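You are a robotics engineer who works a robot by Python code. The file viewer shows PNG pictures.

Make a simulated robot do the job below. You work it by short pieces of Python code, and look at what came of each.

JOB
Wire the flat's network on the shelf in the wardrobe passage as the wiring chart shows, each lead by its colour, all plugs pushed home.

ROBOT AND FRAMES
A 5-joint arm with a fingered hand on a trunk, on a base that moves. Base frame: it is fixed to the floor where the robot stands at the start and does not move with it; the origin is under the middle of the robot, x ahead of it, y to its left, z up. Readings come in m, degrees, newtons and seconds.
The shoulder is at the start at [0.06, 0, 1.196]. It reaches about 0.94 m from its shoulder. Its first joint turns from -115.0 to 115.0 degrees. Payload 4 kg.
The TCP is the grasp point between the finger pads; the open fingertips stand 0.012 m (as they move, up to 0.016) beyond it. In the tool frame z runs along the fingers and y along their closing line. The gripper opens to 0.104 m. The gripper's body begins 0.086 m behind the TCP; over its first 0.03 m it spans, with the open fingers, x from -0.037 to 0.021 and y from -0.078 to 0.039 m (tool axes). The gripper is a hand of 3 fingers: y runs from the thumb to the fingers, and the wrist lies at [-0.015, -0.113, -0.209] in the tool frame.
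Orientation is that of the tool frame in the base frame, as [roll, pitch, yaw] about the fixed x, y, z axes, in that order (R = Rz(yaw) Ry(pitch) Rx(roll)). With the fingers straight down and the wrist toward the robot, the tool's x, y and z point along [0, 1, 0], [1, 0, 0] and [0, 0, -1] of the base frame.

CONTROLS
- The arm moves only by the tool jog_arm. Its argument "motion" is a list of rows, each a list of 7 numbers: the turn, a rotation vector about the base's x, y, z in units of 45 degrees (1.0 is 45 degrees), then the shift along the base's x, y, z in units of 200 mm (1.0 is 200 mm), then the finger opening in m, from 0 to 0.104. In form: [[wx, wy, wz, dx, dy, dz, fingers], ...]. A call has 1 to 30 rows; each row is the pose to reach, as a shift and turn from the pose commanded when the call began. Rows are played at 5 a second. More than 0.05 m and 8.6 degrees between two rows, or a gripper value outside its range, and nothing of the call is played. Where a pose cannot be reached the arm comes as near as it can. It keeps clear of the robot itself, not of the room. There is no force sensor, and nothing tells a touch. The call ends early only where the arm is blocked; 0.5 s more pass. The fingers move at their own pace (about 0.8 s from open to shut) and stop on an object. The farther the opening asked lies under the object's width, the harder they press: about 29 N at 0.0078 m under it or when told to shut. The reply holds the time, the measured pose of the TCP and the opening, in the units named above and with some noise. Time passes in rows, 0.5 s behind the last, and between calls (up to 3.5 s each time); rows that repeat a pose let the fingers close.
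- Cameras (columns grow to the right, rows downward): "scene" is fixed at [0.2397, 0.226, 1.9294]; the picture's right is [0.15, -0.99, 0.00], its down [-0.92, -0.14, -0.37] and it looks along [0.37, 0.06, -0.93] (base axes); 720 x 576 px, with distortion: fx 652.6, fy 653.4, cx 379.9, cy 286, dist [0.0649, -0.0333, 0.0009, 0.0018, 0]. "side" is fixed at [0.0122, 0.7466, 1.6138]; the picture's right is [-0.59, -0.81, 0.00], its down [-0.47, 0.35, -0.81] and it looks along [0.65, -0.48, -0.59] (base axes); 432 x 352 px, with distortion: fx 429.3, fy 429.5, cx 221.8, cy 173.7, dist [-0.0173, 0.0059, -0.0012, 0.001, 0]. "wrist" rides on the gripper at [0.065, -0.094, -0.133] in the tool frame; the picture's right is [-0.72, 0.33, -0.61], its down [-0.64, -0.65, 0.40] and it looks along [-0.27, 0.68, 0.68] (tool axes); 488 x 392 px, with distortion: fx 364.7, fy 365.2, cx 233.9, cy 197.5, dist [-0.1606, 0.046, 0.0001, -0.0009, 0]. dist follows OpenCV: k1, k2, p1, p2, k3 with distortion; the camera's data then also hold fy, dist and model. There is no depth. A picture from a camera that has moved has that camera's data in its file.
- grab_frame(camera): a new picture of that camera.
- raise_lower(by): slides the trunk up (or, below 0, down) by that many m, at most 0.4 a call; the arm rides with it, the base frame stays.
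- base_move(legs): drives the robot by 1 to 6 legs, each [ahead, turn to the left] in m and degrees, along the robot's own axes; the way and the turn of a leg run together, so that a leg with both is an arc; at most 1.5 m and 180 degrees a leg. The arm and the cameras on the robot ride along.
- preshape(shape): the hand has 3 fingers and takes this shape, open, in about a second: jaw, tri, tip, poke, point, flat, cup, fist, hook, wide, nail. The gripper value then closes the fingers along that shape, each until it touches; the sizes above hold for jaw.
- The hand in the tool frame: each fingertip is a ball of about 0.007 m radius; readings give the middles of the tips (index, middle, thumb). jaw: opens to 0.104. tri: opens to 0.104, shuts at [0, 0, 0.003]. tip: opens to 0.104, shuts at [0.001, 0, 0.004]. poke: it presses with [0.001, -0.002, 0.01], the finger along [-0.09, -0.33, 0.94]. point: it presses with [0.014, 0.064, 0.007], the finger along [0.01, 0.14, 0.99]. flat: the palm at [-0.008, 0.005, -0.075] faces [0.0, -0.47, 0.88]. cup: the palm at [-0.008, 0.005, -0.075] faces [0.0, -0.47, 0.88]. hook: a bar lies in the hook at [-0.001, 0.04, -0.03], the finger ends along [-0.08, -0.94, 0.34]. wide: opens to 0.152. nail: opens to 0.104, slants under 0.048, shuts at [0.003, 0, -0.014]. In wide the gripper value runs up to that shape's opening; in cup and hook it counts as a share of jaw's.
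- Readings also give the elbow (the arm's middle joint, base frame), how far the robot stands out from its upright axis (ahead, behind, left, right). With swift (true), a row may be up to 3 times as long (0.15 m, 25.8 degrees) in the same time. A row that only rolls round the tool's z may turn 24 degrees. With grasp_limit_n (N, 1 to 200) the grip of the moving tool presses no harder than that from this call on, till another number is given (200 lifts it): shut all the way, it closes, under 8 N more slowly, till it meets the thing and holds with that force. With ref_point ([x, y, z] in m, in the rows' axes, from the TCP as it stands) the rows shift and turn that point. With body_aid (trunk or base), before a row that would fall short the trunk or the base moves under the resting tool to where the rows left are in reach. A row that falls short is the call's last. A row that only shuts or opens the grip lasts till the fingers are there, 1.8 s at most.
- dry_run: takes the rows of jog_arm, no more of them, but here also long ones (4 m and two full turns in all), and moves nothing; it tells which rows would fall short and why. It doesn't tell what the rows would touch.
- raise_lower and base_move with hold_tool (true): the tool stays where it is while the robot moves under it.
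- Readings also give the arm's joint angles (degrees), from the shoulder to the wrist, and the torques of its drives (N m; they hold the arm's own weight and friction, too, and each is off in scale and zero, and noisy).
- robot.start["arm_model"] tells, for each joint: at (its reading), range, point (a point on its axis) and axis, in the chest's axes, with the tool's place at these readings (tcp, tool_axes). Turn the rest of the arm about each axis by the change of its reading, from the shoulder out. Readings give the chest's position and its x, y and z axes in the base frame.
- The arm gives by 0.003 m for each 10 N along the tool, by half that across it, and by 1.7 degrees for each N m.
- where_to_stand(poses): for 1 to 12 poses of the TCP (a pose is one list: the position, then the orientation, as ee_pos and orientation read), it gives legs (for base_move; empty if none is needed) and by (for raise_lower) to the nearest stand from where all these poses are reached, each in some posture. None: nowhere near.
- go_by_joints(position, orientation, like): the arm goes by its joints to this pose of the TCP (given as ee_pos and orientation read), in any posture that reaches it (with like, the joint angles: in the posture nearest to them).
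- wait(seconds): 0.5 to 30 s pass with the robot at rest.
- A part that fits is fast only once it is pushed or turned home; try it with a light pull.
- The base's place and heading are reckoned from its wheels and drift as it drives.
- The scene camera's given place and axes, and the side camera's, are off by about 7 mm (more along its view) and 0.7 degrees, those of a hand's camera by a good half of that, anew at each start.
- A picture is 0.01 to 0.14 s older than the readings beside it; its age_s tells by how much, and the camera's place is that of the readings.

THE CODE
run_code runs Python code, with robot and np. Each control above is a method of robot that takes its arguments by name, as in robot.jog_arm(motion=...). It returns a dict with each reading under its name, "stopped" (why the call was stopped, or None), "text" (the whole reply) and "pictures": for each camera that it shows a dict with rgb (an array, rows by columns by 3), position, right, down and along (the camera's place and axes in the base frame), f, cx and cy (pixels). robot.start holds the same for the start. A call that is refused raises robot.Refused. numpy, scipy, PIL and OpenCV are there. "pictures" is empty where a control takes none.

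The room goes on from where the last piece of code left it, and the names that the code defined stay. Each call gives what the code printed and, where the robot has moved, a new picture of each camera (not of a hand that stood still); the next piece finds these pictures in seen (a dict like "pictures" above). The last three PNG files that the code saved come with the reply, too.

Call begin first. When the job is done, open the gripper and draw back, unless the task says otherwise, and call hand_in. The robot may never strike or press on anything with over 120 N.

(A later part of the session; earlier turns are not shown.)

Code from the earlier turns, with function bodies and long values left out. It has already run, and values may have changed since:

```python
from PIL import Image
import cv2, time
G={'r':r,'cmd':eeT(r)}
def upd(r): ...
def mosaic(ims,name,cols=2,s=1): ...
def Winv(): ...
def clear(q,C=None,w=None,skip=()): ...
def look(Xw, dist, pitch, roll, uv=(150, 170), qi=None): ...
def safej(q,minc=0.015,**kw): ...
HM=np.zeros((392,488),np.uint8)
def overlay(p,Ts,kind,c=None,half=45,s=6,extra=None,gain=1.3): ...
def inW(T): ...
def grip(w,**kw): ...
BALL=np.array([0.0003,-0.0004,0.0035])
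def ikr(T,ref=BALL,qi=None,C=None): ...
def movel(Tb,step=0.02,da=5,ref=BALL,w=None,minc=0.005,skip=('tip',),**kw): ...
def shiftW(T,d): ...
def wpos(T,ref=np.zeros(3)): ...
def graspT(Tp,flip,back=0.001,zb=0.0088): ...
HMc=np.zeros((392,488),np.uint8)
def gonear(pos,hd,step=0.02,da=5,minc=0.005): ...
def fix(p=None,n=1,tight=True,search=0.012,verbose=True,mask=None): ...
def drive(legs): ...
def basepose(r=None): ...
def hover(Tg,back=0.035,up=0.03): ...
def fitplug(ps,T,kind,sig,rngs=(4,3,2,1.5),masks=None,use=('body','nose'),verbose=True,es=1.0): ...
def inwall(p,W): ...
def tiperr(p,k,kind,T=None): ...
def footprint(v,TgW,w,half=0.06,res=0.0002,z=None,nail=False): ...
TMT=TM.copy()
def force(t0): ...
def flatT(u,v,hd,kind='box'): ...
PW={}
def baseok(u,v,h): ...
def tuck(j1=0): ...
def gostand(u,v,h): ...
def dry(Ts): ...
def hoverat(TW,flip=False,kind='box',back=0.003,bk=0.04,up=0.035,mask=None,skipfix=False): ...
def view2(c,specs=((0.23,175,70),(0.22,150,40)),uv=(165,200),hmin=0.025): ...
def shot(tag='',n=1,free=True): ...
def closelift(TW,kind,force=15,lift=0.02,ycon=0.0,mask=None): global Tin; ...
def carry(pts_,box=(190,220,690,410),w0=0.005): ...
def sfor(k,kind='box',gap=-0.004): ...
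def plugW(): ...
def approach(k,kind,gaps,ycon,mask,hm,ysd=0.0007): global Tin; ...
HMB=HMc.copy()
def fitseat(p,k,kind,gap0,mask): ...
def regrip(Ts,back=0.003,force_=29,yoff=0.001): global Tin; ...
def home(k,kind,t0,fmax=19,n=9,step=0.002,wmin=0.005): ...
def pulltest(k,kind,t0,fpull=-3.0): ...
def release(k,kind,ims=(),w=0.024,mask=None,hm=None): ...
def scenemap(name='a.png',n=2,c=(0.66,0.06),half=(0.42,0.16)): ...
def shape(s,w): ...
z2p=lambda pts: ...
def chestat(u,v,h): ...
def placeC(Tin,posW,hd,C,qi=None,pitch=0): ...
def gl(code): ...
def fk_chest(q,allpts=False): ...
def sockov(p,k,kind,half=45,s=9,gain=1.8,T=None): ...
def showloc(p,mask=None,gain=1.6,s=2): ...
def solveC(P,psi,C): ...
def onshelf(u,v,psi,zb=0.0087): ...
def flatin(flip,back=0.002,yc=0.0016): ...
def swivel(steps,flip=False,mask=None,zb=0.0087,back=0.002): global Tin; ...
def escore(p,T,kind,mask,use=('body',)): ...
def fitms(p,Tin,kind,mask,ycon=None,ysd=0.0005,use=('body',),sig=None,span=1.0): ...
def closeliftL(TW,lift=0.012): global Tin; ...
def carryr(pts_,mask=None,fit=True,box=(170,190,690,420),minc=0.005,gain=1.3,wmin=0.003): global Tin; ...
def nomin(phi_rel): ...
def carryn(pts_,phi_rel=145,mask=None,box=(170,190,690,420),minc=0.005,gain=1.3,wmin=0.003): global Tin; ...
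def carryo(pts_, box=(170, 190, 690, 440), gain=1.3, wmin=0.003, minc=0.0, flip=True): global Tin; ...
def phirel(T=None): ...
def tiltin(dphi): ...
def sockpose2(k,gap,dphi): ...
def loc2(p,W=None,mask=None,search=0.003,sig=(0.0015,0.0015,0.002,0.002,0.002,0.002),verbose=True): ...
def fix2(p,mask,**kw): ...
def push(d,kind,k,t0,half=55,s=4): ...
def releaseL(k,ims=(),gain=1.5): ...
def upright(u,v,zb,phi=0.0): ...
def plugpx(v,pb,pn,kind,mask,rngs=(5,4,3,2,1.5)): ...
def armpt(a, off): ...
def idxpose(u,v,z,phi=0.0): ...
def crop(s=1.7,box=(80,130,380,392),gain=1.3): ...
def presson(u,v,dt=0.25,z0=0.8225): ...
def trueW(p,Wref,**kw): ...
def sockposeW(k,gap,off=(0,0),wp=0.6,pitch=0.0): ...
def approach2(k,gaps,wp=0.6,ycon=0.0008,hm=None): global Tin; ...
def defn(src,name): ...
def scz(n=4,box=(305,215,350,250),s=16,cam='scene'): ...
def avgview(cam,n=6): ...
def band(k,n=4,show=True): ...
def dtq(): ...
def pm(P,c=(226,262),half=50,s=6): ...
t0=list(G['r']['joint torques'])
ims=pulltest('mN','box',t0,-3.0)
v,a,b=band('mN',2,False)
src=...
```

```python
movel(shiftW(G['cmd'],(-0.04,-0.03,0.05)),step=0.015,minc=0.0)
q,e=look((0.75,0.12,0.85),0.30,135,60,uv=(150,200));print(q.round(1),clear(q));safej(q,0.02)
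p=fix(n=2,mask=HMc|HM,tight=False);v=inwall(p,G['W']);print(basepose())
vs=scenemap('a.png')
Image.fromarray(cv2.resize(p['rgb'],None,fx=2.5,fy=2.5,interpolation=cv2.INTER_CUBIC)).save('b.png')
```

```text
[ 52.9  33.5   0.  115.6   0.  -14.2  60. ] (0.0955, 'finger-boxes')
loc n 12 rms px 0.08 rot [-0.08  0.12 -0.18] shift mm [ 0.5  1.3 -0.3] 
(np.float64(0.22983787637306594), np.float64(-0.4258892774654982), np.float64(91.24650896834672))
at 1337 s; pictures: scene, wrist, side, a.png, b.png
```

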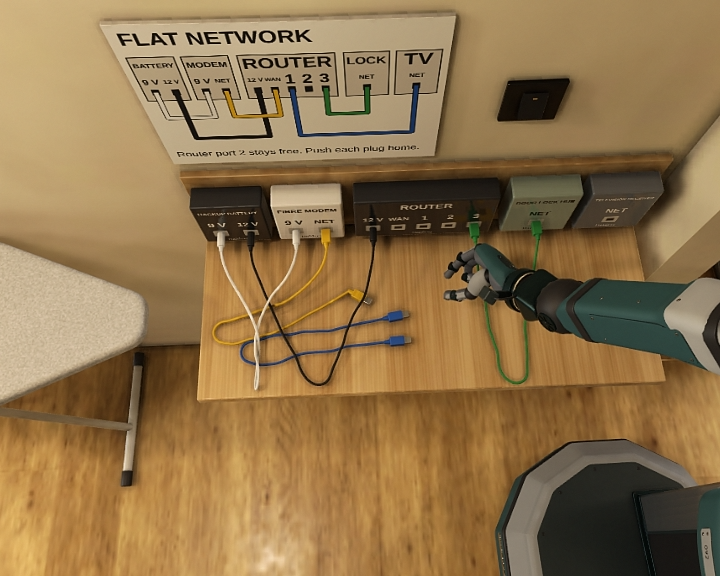

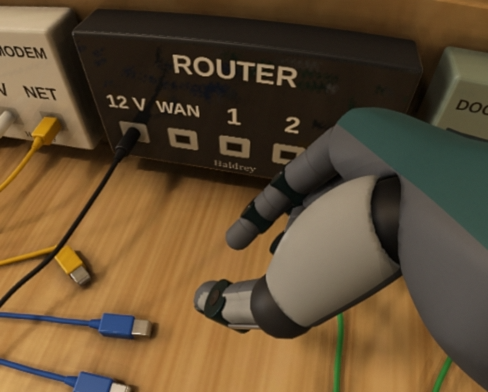

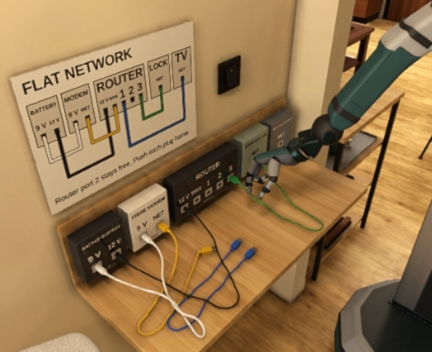

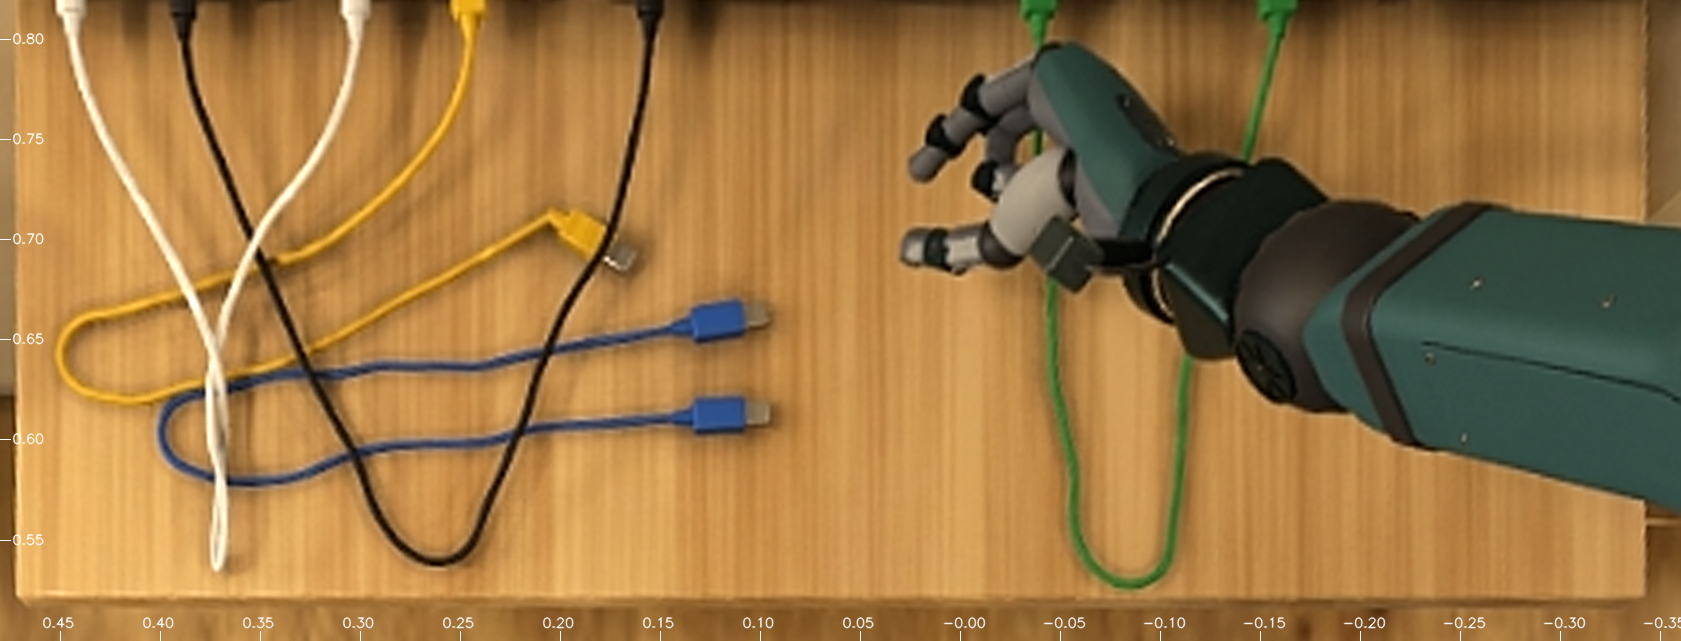

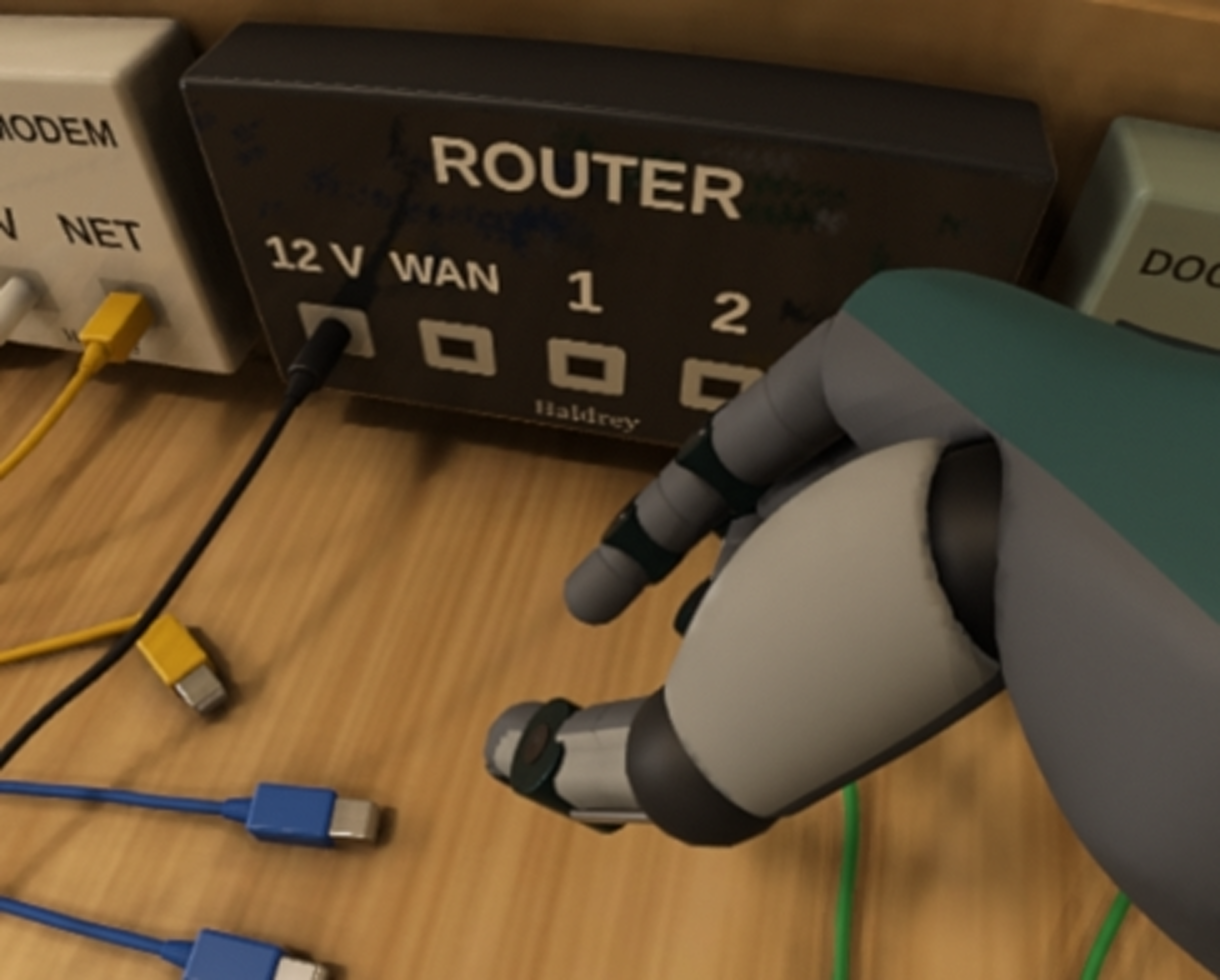

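```python
PW['y2']=plugpx(v,(69,261),(81,276),'box',HMc)
PW['b1']=plugpx(v,(117,325),(141,328),'box',HMc)
mosaic([overlay(v,[PW['y2']],'box',half=50,s=5,gain=1.3),overlay(vs,[PW['y2']],'box',half=25,s=10,gain=1.3)],'a.png',2)
# strand: triangulate some points
qq=None
for hd in(-95,-90,-85):
    T,phi=onshelf(0.703,0.176,hd+180,0.0095);q,M,ep,eo=ikr(T);print(hd,round(phi,1),q.round(1),clear(q,w=0.044,skip=('tip',)))
for hd in(-80,-40,0,5):
    T,phi=onshelf(0.735,0.10,hd+180,0.0087);q,M,ep,eo=ikr(T);print(hd,round(phi,1),q.round(1),clear(q,skip=('tip',)))
```

```text
fit n 59 med px 0.14 d deg [ 0.  -0.  -0.6] mm [-1.44  0.09  0.  ]
uvz [0.7015 0.1885 0.8063] rpy [   0.    -0.  -121.6]
fit n 70 med px 0.18 d deg [ 0.  -0.   0.9] mm [ 1.18 -0.56 -0.  ]
uvz [0.6584 0.1212 0.8063] rpy [ -0.   -0.  -81.5]
-95 66.5 [ 45.6  69.5   0.   89.8   0.  -50.6  75.5] (0.0078, 'wrist-shelf')
-90 50.2 [ 45.6  63.6   0.   89.2   0.  -32.   63.5] (0.0231, 'finger-shelf')
-85 40.2 [ 45.6  61.7   0.   86.4   0.  -20.4  54.7] (0.0285, 'finger-shelf')
-80 25.3 [51.5 57.4  0.  88.3  0.  -9.4 38.3] (0.0313, 'finger-boxes')
-40 -6.2 [ 49.3  58.6   0.   79.2   0.    4.8 -10.1] (0.038, 'thumb-shelf')
0 -49.4 [ 46.4  58.6   0.   95.    0.  -32.1 -62.6] (0.0185, 'cam-shelf')
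5 -62.9 [ 46.   62.3   0.   97.6   0.  -48.5 -72.8] (-0.0167, 'cam-shelf')
at 1337 s; pictures: a.png
```

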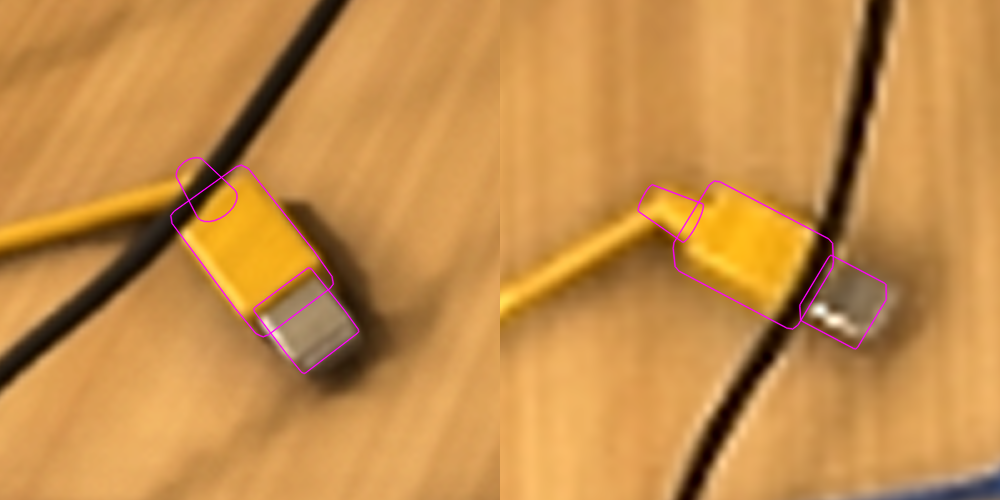

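```python
grip(0.046,grasp_limit_n=4)
T,phi=onshelf(0.700,0.115,180-86,0.07);q,M,ep,eo=ikr(T);print(phi,clear(q,w=0.046));safej(q,0.015)
ims=[]
for vv,zb in((0.145,0.036),(0.165,0.018)):
    T,phi=onshelf(0.700,vv,180-86,zb);movel(T,step=0.01,minc=-0.02);p=fix2(shot('fix',2),HM|HMc,search=0.005);v=inwall(p,G['W'])
    Tg,phi=onshelf(0.700,0.176,180-86,0.0095)
    ims+=[overlay(v,[PW['y2']],'box',c=(220,262),half=100,s=3,gain=1.5),footprint(v,Winv()@Tg,0.046)]
mosaic(ims,'a.png',2)
```

```text
36.36191774185893 (0.062, 'finger-boxes')
loc2 n 39 med px 0.05 rot [ 0.11 -0.01 -0.04] shift mm [-0.8 -1.3  0.5]
loc2 n 29 med px 0.06 rot [-0.05 -0.01  0.04] shift mm [ 0.3  0.9 -0. ]
at 1342 s; pictures: scene, wrist, side, a.png
```

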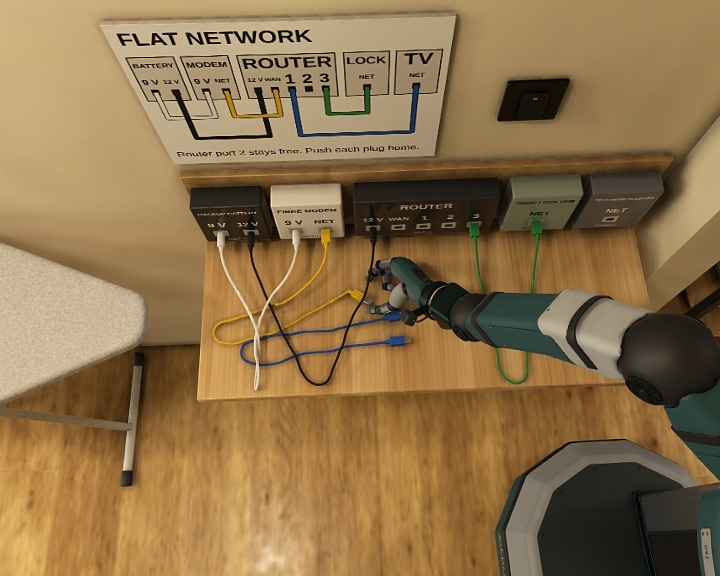

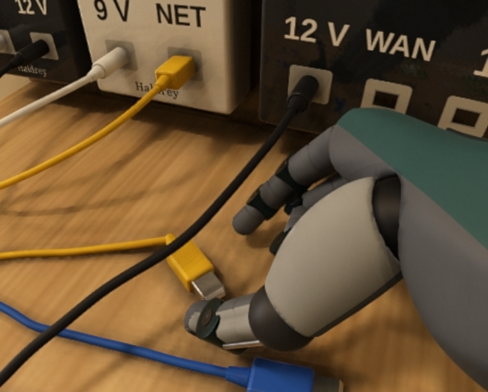

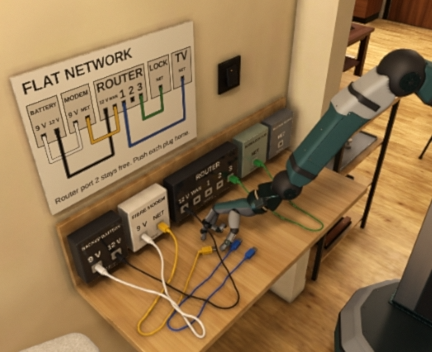

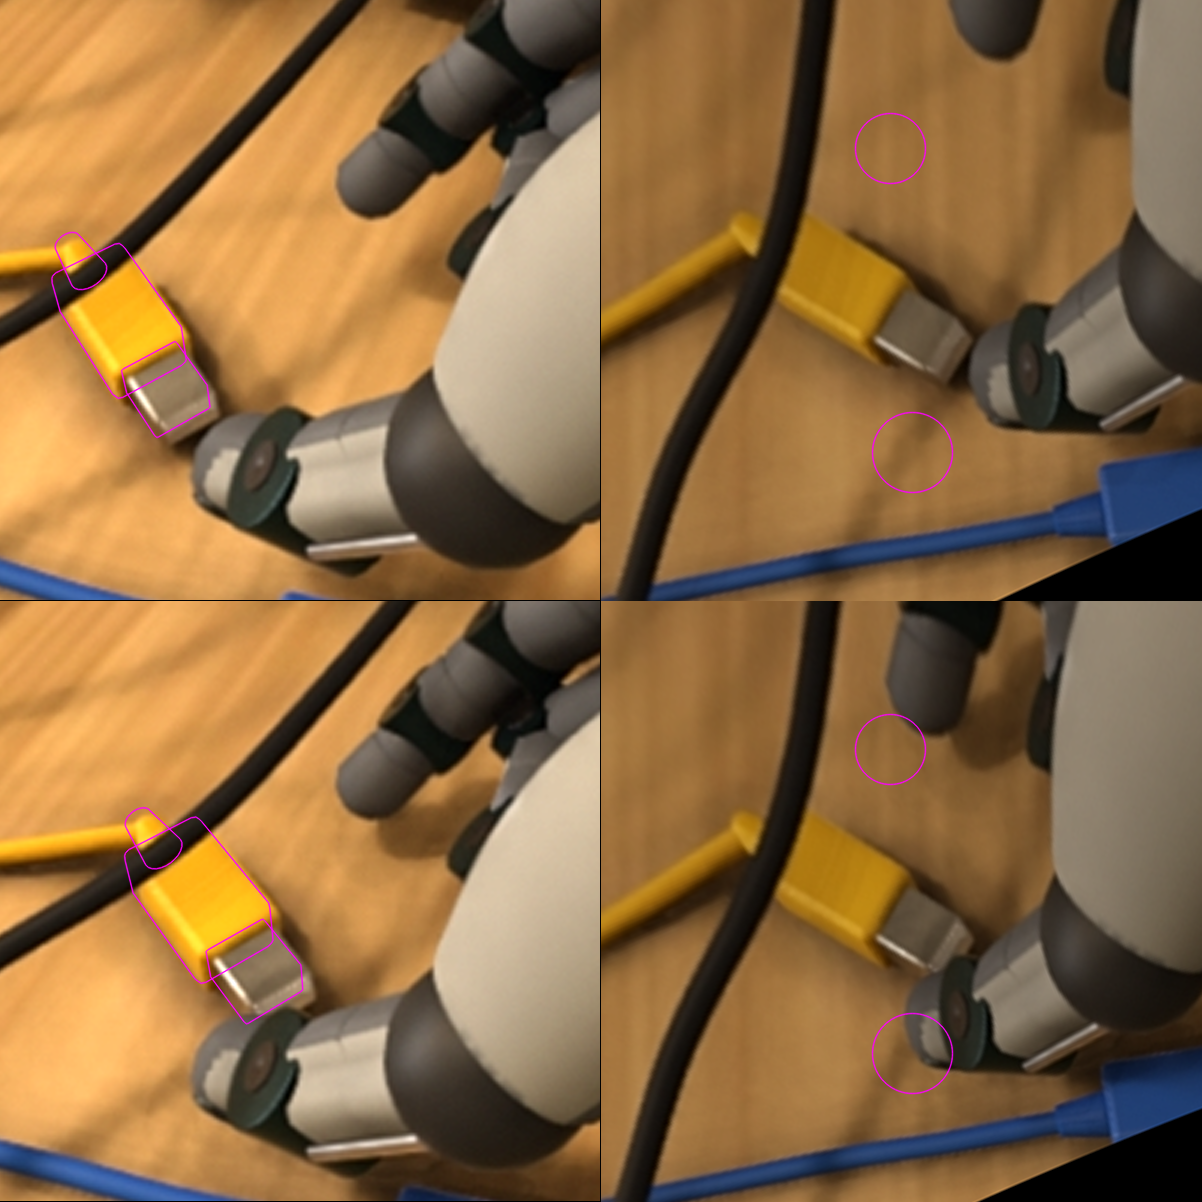

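```python
T,phi=onshelf(0.700,0.178,180-86,0.0097);movel(T,step=0.006,minc=-0.02);ims=[]
def cr(p,c=(220,262),half=75,s=3,g=1.5):return overlay(p,[],'box',c=c,half=half,s=s,gain=g)
ims.append(cr(shot('push')))
for uu,w in((0.7045,0.034),(0.709,0.026),(0.711,0.020)):
    T,phi=onshelf(uu,0.179,180-86,0.0097);movel(T,step=0.004,minc=-0.02,w=w);ims.append(cr(shot('push')));print(G['r']['width'],G['r']['joint torques'])
mosaic(ims,'a.png',4)
```

```text
0.0334 [-0.53, -20.53, -0.09, -5.62, 0.03, -0.67, -0.03]
0.0229 [-0.7, -21.12, 0.54, -5.04, 0.06, -0.59, -0.04]
0.0209 [-0.51, -20.93, 0.47, -5.17, -0.02, -0.72, -0.01]
at 1348 s; pictures: scene, wrist, side, a.png
```

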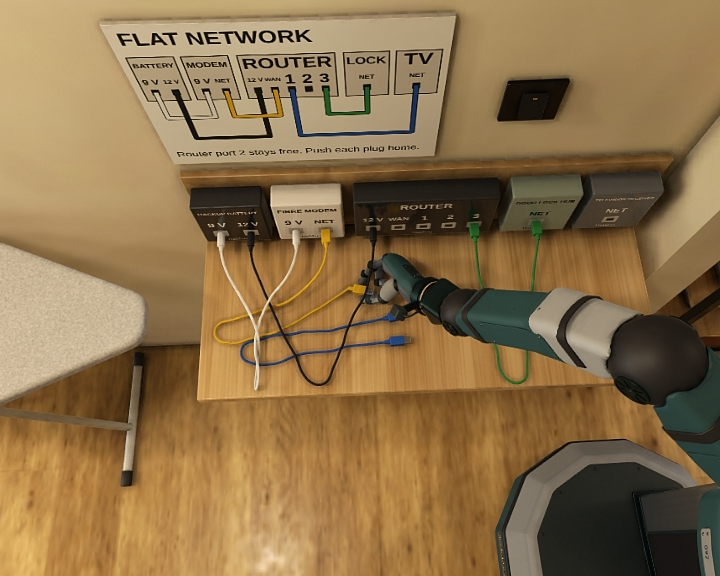

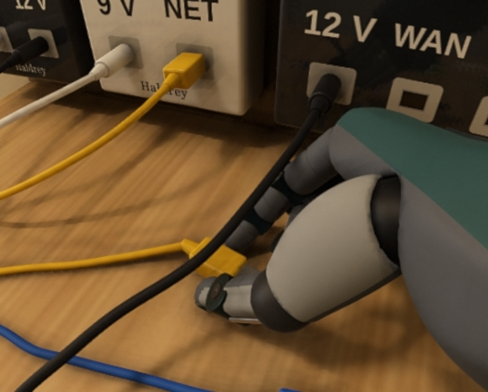

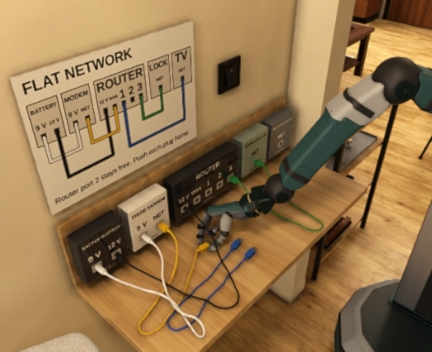

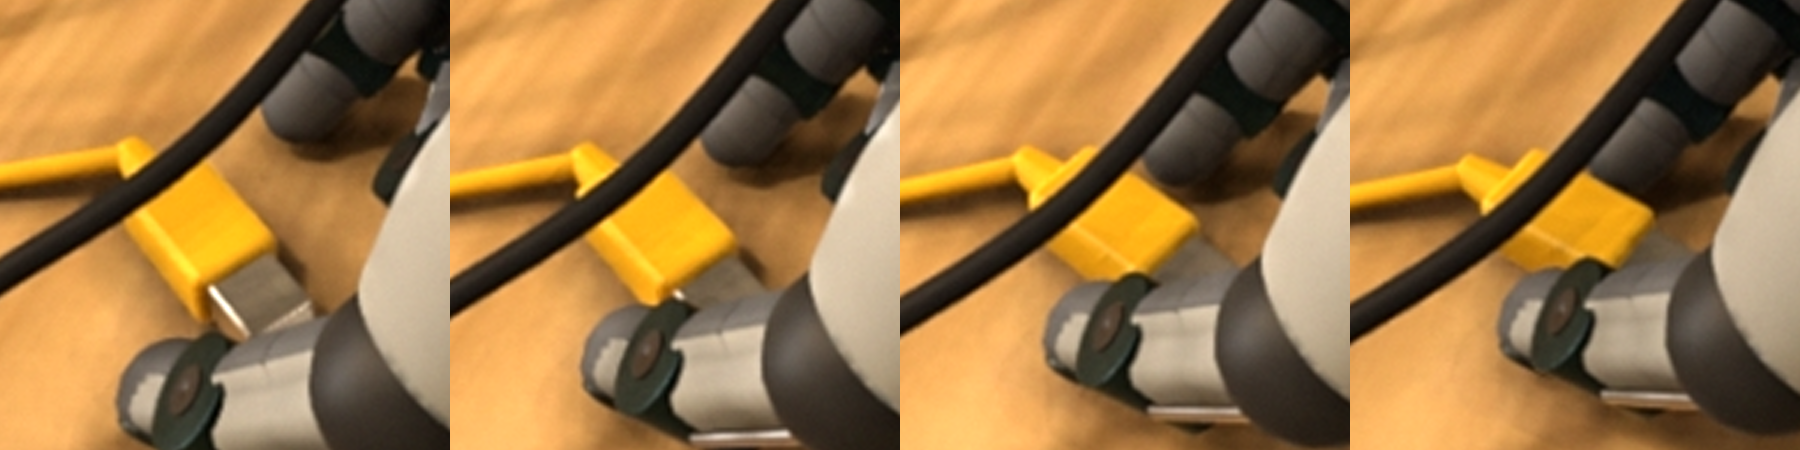

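```python
T,phi=onshelf(0.7115,0.182,180-86,0.0093);movel(T,step=0.004,minc=-0.02)
grip(0.0,grasp_limit_n=5);upd(robot.wait(seconds=0.7));print(G['r']['width'],G['r']['fingertips'][::2]);ims=[cr(shot('push'))]
for uu,vv,hd in((0.714,0.165,-84),(0.718,0.14,-80),(0.722,0.115,-72)):
    T,phi=onshelf(uu,vv,180+hd,0.0093);movel(T,step=0.006,da=3,minc=-0.02);ims.append(cr(shot('push')));print(round(phi,1),G['r']['width'],G['r']['joint torques'])
    if G['r']['width']<0.006:break
mosaic(ims,'a.png',4)
```

```text
0.0087 [[0.0009, 0.0128, 0.0046], [0.0005, -0.0149, 0.0029]]
36.7 0.0087 [-0.36, -20.14, 0.25, -5.11, 0.06, -0.47, -0.06]
29.1 0.0088 [-0.38, -20.27, 0.09, -5.33, 0.01, -0.45, -0.05]
19.1 0.0088 [-0.33, -20.64, 0.46, -5.58, -0.03, -0.58, 0.0]
at 1356 s; pictures: scene, wrist, side, a.png
```

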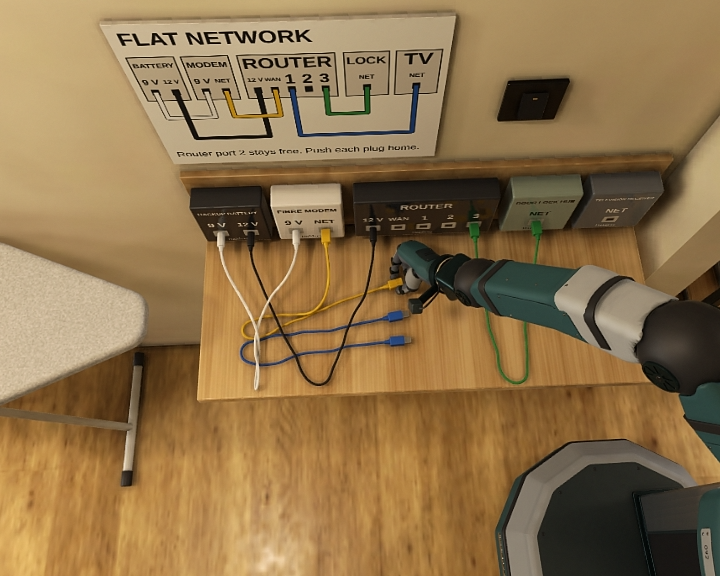

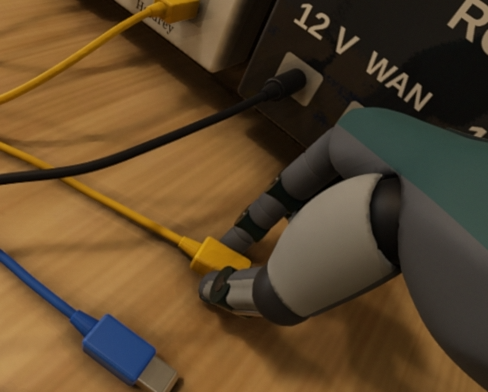

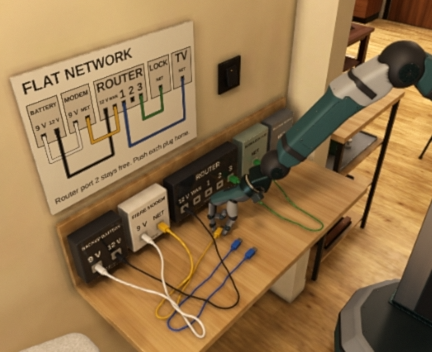

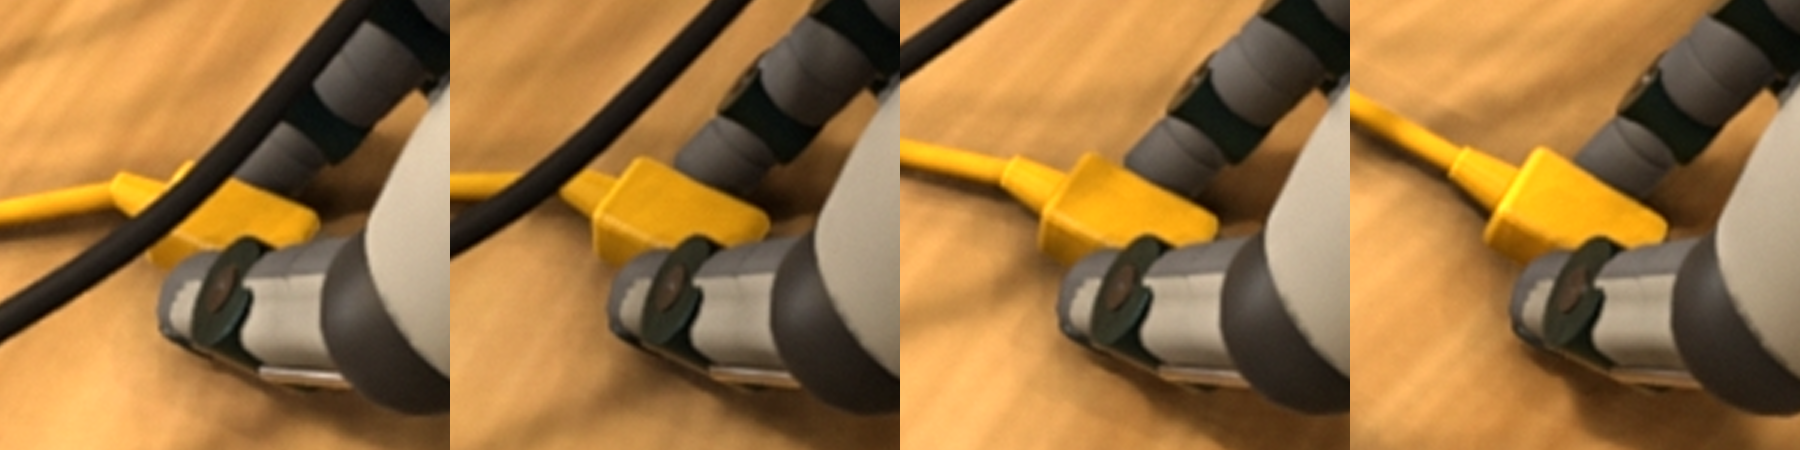

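```python
T,phi=onshelf(0.727,0.108,180-68,0.0093);movel(T,step=0.006,da=3,minc=-0.02)
grip(0.026);movel(shiftW(G['cmd'],(0,-0.012,0.03)),step=0.008,minc=-0.02);movel(shiftW(G['cmd'],(-0.02,0.0,0.07)),step=0.015,minc=-0.02)
print(baseok(0.232,-0.54,91.2))
drive([[-0.115,0]])
q,e=look((0.77,0.08,0.85),0.28,135,50,uv=(150,190));print(q.round(1),clear(q));safej(q,0.02)
p=fix(n=2,mask=HMc|HM,tight=False,search=0.02);v=inwall(p,G['W']);print(basepose())
T0=flatT(0.728,0.106,-70,'box')
TW=fitplug(v,T0,'box',[1e-4,0.005,0.1,0.003,0.003,0.0001],masks=[HMc],rngs=(6,5,4,3,2,1.5));print(inW(G['W']@TW))
mosaic([overlay(v,[T0,TW],'box',half=50,s=5,gain=1.3)],'a.png',1)
```

```text
0.003868538319868775
base [ 0.2315 -0.5402 91.2381]
[49.7 44.1  0.  97.4  0.  -6.5 50. ] (0.057, 'finger-boxes')
loc n 12 rms px 0.07 rot [ 0.13 -0.05 -0.04] shift mm [ 0.1 -0.  -0.8] 
(np.float64(0.23183202246712056), np.float64(-0.5404865945950968), np.float64(91.27326576918881))
fit n 60 med px 0.25 d deg [-0.  0. -2.] mm [-3.95  1.33  0.  ]
uvz [0.7279 0.1102 0.8063] rpy [ -0.   0. -72.]
at 1365 s; pictures: scene, wrist, side, a.png
```

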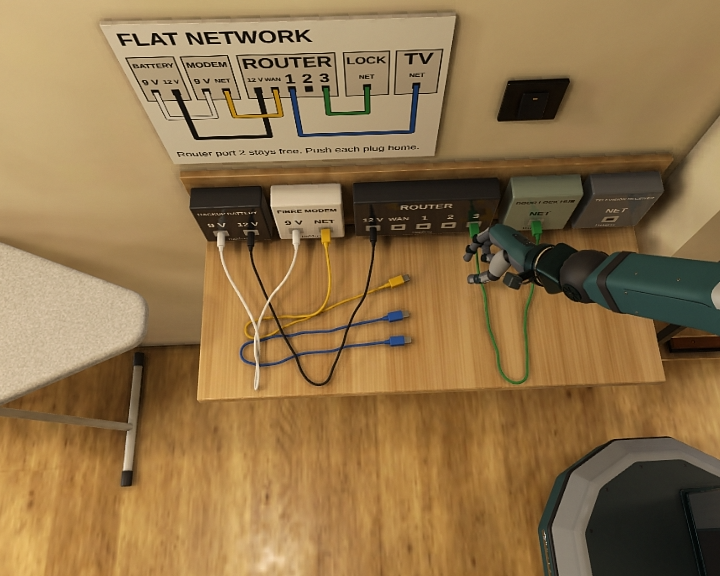

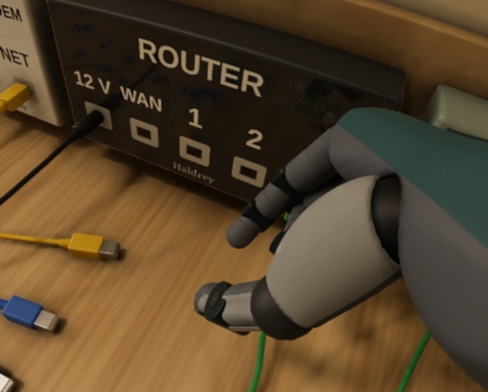

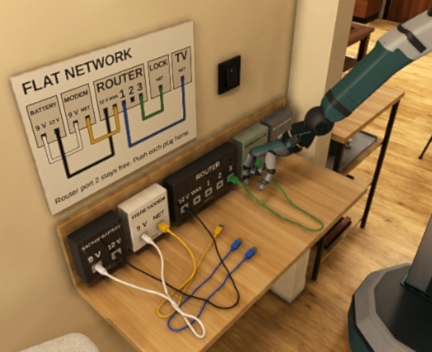

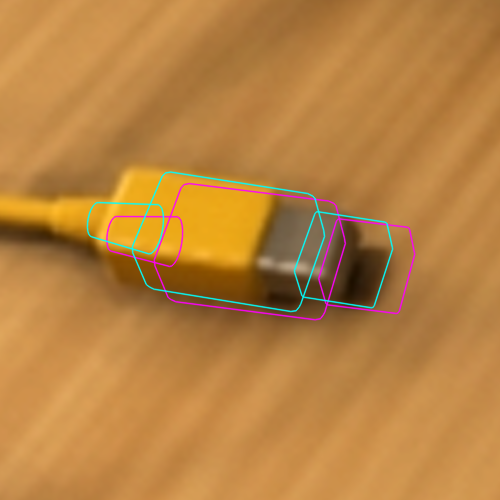

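```python
TW=plugpx(v,(85,246),(111,251),'box',HMc);im0=overlay(v,[TW],'box',half=42,s=4,gain=1.3)
Tg,phi=graspT(G['W']@TW,True,0.005,0.011);print(phi)
Th=hover(Tg,0.012,0.04);qh,M,ep,eo=ikr(Th);print(clear(qh));qa,_,_,_=ikr(shiftW(Th,(0,0,0.04)));safej(qa,0.01);movel(M,minc=-0.01)
ims=[im0]
for zb in(0.026,0.015):
    Tg,phi=graspT(G['W']@TW,True,0.005,zb);movel(Tg,step=0.007,minc=-0.02);p=fix2(shot('fix',2),HMc,search=0.005);v=inwall(p,G['W'])
    T2=fitplug(v,TW,'box',[1e-4,0.005,0.03,0.001,0.001,0.0007],masks=[HMc],use=('body',),rngs=(3,2,1.5));print(inW(G['W']@T2),G['r']['joint torques']);ims.append(overlay(v,[TW,T2],'box',half=42,s=4,gain=1.5))
mosaic(ims,'a.png',3)
```

```text
fit n 71 med px 0.21 d deg [ 0.  -0.   2.8] mm [1.75 0.22 0.  ]
uvz [0.7261 0.1156 0.8063] rpy [ -0.   -0.  -71.3]
24.841302853456668
(0.0361, 'finger-boxes')
loc2 n 13 med px 0.06 rot [-0.04 -0.01  0.03] shift mm [-1.2 -0.6  0.7]
numpy/_core/fromnumeric.py:3860: RuntimeWarning: Mean of empty slice.
  return _methods._mean(a, axis=axis, dtype=dtype,
numpy/_core/_methods.py:144: RuntimeWarning: invalid value encountered in scalar divide
  ret = ret.dtype.type(ret / rcount)
fit n 0 med px nan d deg [0. 0. 0.] mm [0. 0. 0.]
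uvz [0.7261 0.1156 0.8063] rpy [ -0.   -0.  -71.3] [-0.24, -23.91, 0.58, -7.12, -0.01, -0.65, -0.01]
loc2 n 12 med px 0.06 rot [-0.02 -0.01  0.05] shift mm [-0.4  0.8 -0.4]
fit n 0 med px nan d deg [0. 0. 0.] mm [0. 0. 0.]
uvz [0.7261 0.1156 0.8063] rpy [ -0.   -0.  -71.3] [-0.61, -23.57, 0.2, -7.21, -0.02, -0.67, 0.02]
at 1370 s; pictures: scene, wrist, side, a.png
```

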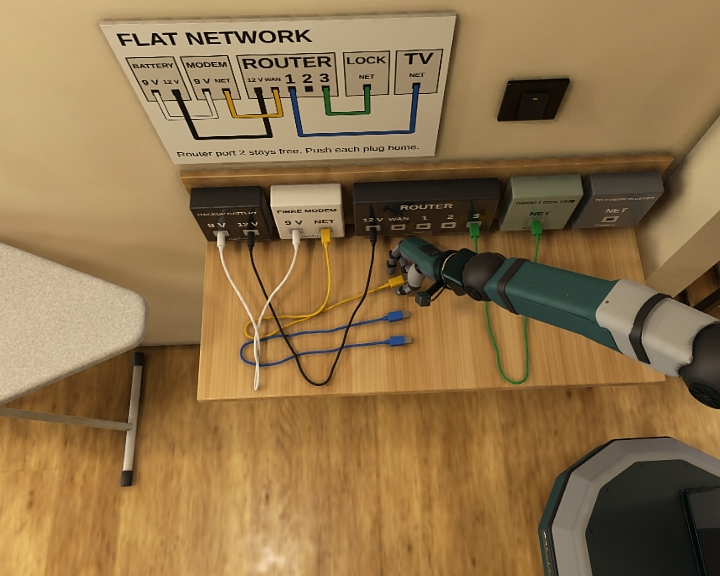

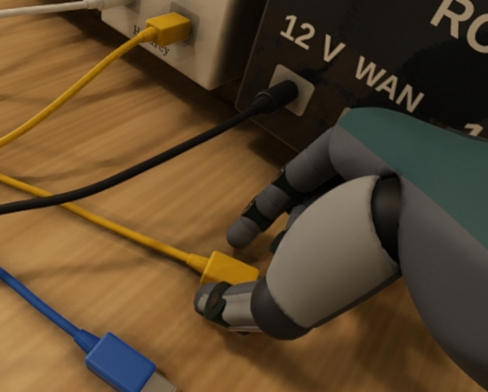

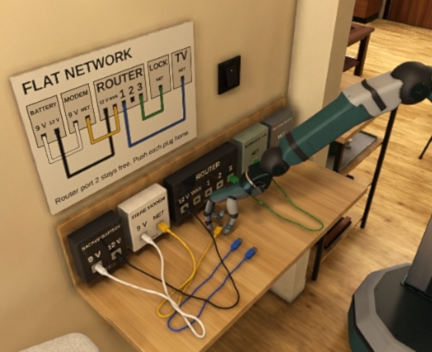

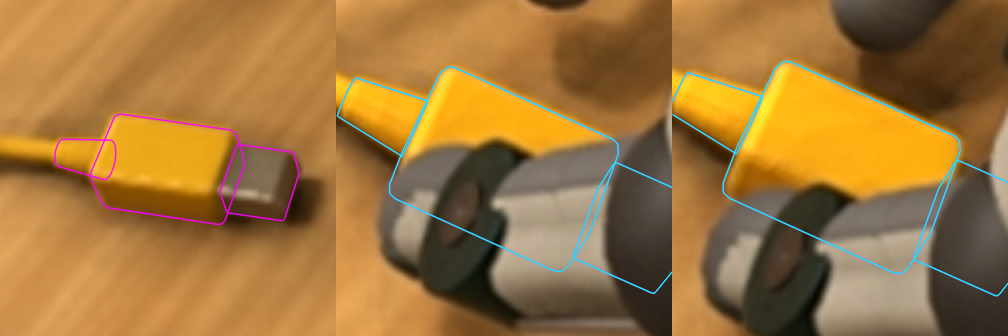

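```python
tq=np.array(G['r']['joint torques'])
for zb in(0.0095,0.0083):
    Tg,phi=graspT(G['W']@TW,True,0.005,zb);movel(Tg,step=0.004,minc=-0.02);print(zb,dtq())
grip(0.0,grasp_limit_n=4);upd(robot.wait(seconds=0.7));print(G['r']['width'],G['r']['fingertips'][::2],dtq())
c=wpos(G['cmd'],BALL);print(c);G['cv']=(226,268)
swivel([(0.727,0.117,-55),(0.730,0.114,-38),(0.733,0.112,-22),(0.735,0.111,-9),(0.736,0.110,2.5)],True,TMT,0.0085,0.005);print(dtq())
```

```text
0.0095 [-0.16  1.18 -0.12  0.24  0.06  0.02  0.04]
0.0083 [-0.59  1.9   0.04  1.43  0.04  0.32 -0.07]
0.0126 [[0.0012, 0.0135, 0.0033], [0.0013, -0.0135, 0.0027]] [ 0.78  1.41  0.17  1.32  0.    0.15 -0.06]
[0.7245 0.1203 0.8083]
(0.727, 0.117, -55) phi 10.2 w 0.0119 [[0.0007, 0.0134, 0.004], [0.0002, -0.0141, 0.0032]] -22.9
inhand n 53 med 0.10 d deg [ 0.3 -0.2 -0.4] mm [ 0.97 -0.14 -0.14] | centre [-6.   1.1  4.8] axis [-0.983 -0.007 -0.182] phi_rel -169.5
    uvz [0.7316 0.1129 0.8061] rpy [  0.3  -0.2 -55.4]
(0.73, 0.114, -38) phi -2.3 w 0.0118 [[0.0007, 0.0134, 0.004], [0.0014, -0.0131, 0.0031]] -22.28
inhand n 47 med 0.06 d deg [ 0.1  3.5 -1.4] mm [ 0.38 -0.23 -0.34] | centre [-5.   1.   6.3] axis [-0.995 -0.024  0.101] phi_rel 174.2
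    uvz [0.7351 0.1118 0.8059] rpy [  0.    3.5 -39.4]
(0.733, 0.112, -22) phi -14.5 w 0.0126 [[0.0003, 0.0141, 0.0037], [0.0014, -0.0131, 0.0031]] -22.25
inhand n 48 med 0.12 d deg [-0.1 -0.  -0.8] mm [ 0.74 -0.16 -0.21] | centre [-4.6  1.   7.3] axis [-0.968 -0.013  0.25 ] phi_rel 165.5
    uvz [0.7389 0.1112 0.806 ] rpy [ -0.1  -0.  -22.8]
(0.735, 0.111, -9) phi -26.5 w 0.0126 [[0.0003, 0.0141, 0.0037], [0.0014, -0.0131, 0.0031]] -21.62
inhand n 46 med 0.17 d deg [ 0.4 -1.4 -0.7] mm [ 0.65 -0.16  0.04] | centre [-3.8  1.   8. ] axis [-0.905 -0.013  0.425] phi_rel 154.9
    uvz [0.7408 0.1115 0.8063] rpy [ 0.4 -1.4 -9.8]
(0.736, 0.11, 2.5) phi -41.7 w 0.0127 [[0.0008, 0.0146, 0.0035], [0.0002, -0.0138, 0.0033]] -21.23
inhand n 47 med 0.16 d deg [-0.3  0.7 -0.3] mm [0.53 0.11 0.77] | centre [-2.8  1.3  8.3] axis [-0.739 -0.006  0.674] phi_rel 137.6
    uvz [0.7414 0.1119 0.807 ] rpy [-0.3  0.7  2.2]
[ 0.73  2.34 -0.28  1.41  0.05  0.29  0.07]
at 1384 s; pictures: scene, wrist, side, a.png
```

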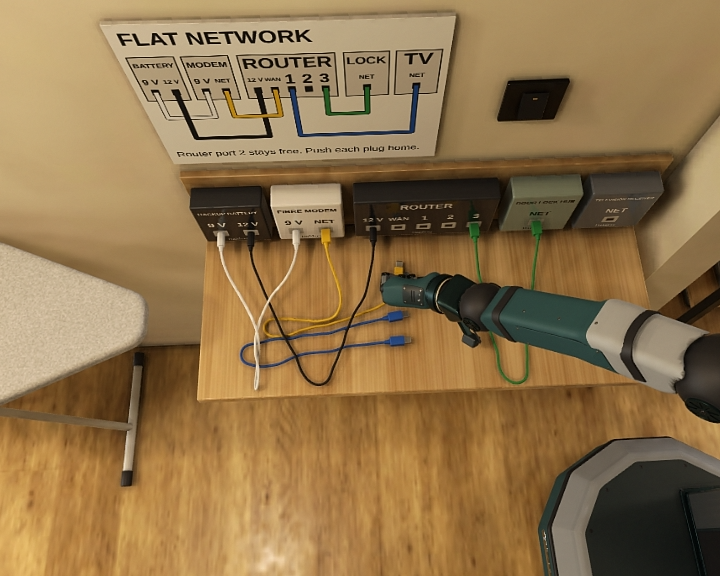

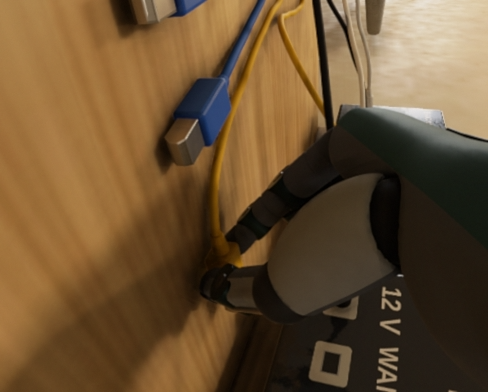

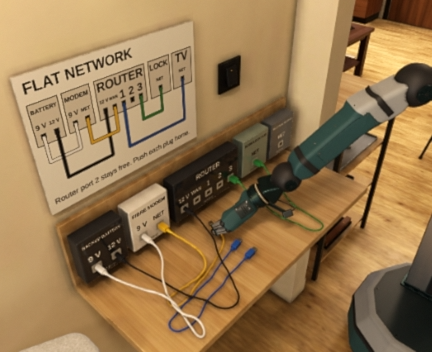

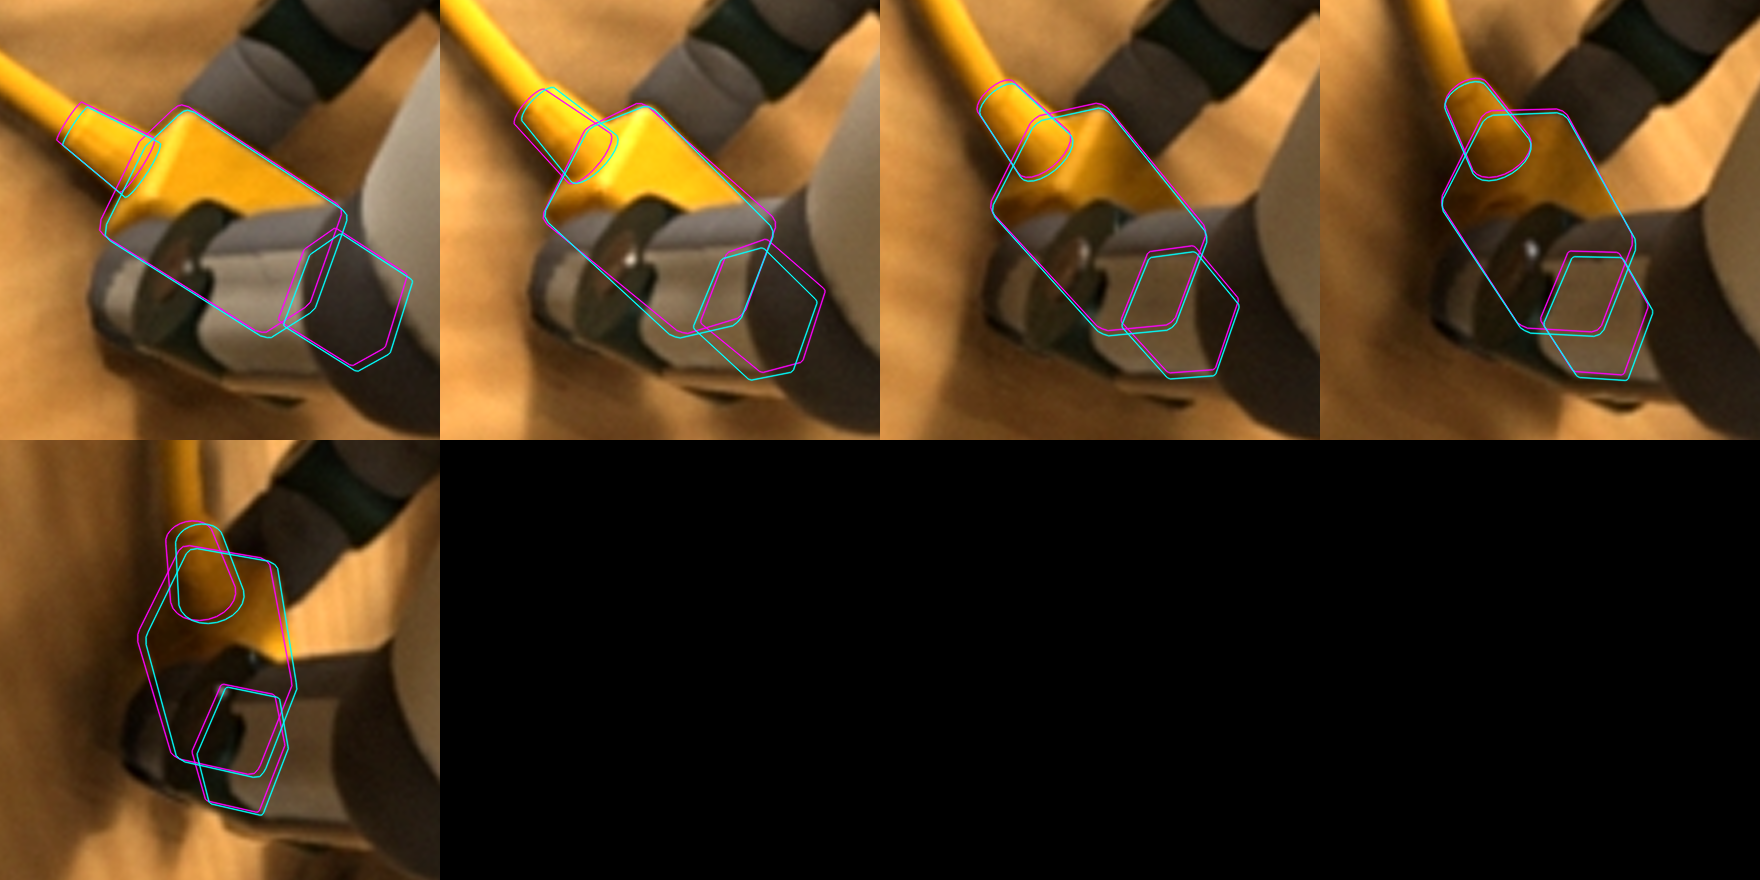

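```python
T,phi=onshelf(0.737,0.110,180+6,0.0088);movel(T,step=0.008,da=2,minc=-0.02);print(phi,clear(G['r']['joint angles'],skip=('tip',)))
grip(0.0,grasp_limit_n=20);upd(robot.wait(seconds=0.5));print(G['r']['width'],G['r']['fingertips'][::2])
Tin=flatin(True,0.006,0.0005);Tin[:3,3]+=G['cmd'][:3,:3].T@np.array([0,0,0.001]);T0=Tin.copy()
movel(shiftW(G['cmd'],(0,0,0.025)),step=0.006,minc=-0.02);print(G['r']['width'])
gonear((0.748,0.1097,0.865),0,step=0.008,minc=-0.02)
p=fix2(shot('push',3),HMB,search=0.004);print(G['r']['width'],G['r']['fingertips'][::2]);vs=avgview('scene',4)
Tin=fitms(p,Tin,'box',TMT,ycon=None,span=0.5);Tin=fit2(p,vs,Tin);tiperr(p,'rW','box')
mosaic(show2(p,vs,'rW'),'a.png',2);sfor('rW')
```

```text
-48.250754655193425 (0.0206, 'cam-shelf')
0.012 [[-0.0004, 0.0131, 0.0039], [0.0013, -0.0122, 0.0036]]
0.0124
plug at uvz [0.748  0.1097 0.865 ] rpy [1.7 2.  3.9] (0.06, 'tip-shelf')
loc2 n 8 med px 0.06 rot [ 0.05  0.02 -0.03] shift mm [ 1.3 -0.9 -0.5]
0.0124 [[-0.0004, 0.0131, 0.0039], [0.0013, -0.0122, 0.0036]]
ycon 0.0012 scores [42, 41, 41, 41, 41, 41, 41, 36, 36] centre [-2.1  1.   7.9] axis [-0.751 -0.016  0.66 ] phi_rel 138.7
fit2 n 46/31 med 0.12/0.30 centre [-2.3  0.4  7.6] axis [-0.766 -0.074  0.638] phi_rel 140.2
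tip-socket mm (u,v,z) [-39.26   0.81   3.81] rpy [ 5.  -6.4 -0.6]
drive -0.097 mis now 4.1 D 0.723 margin 0.002
at 1390 s; pictures: scene, wrist, side, a.png
```

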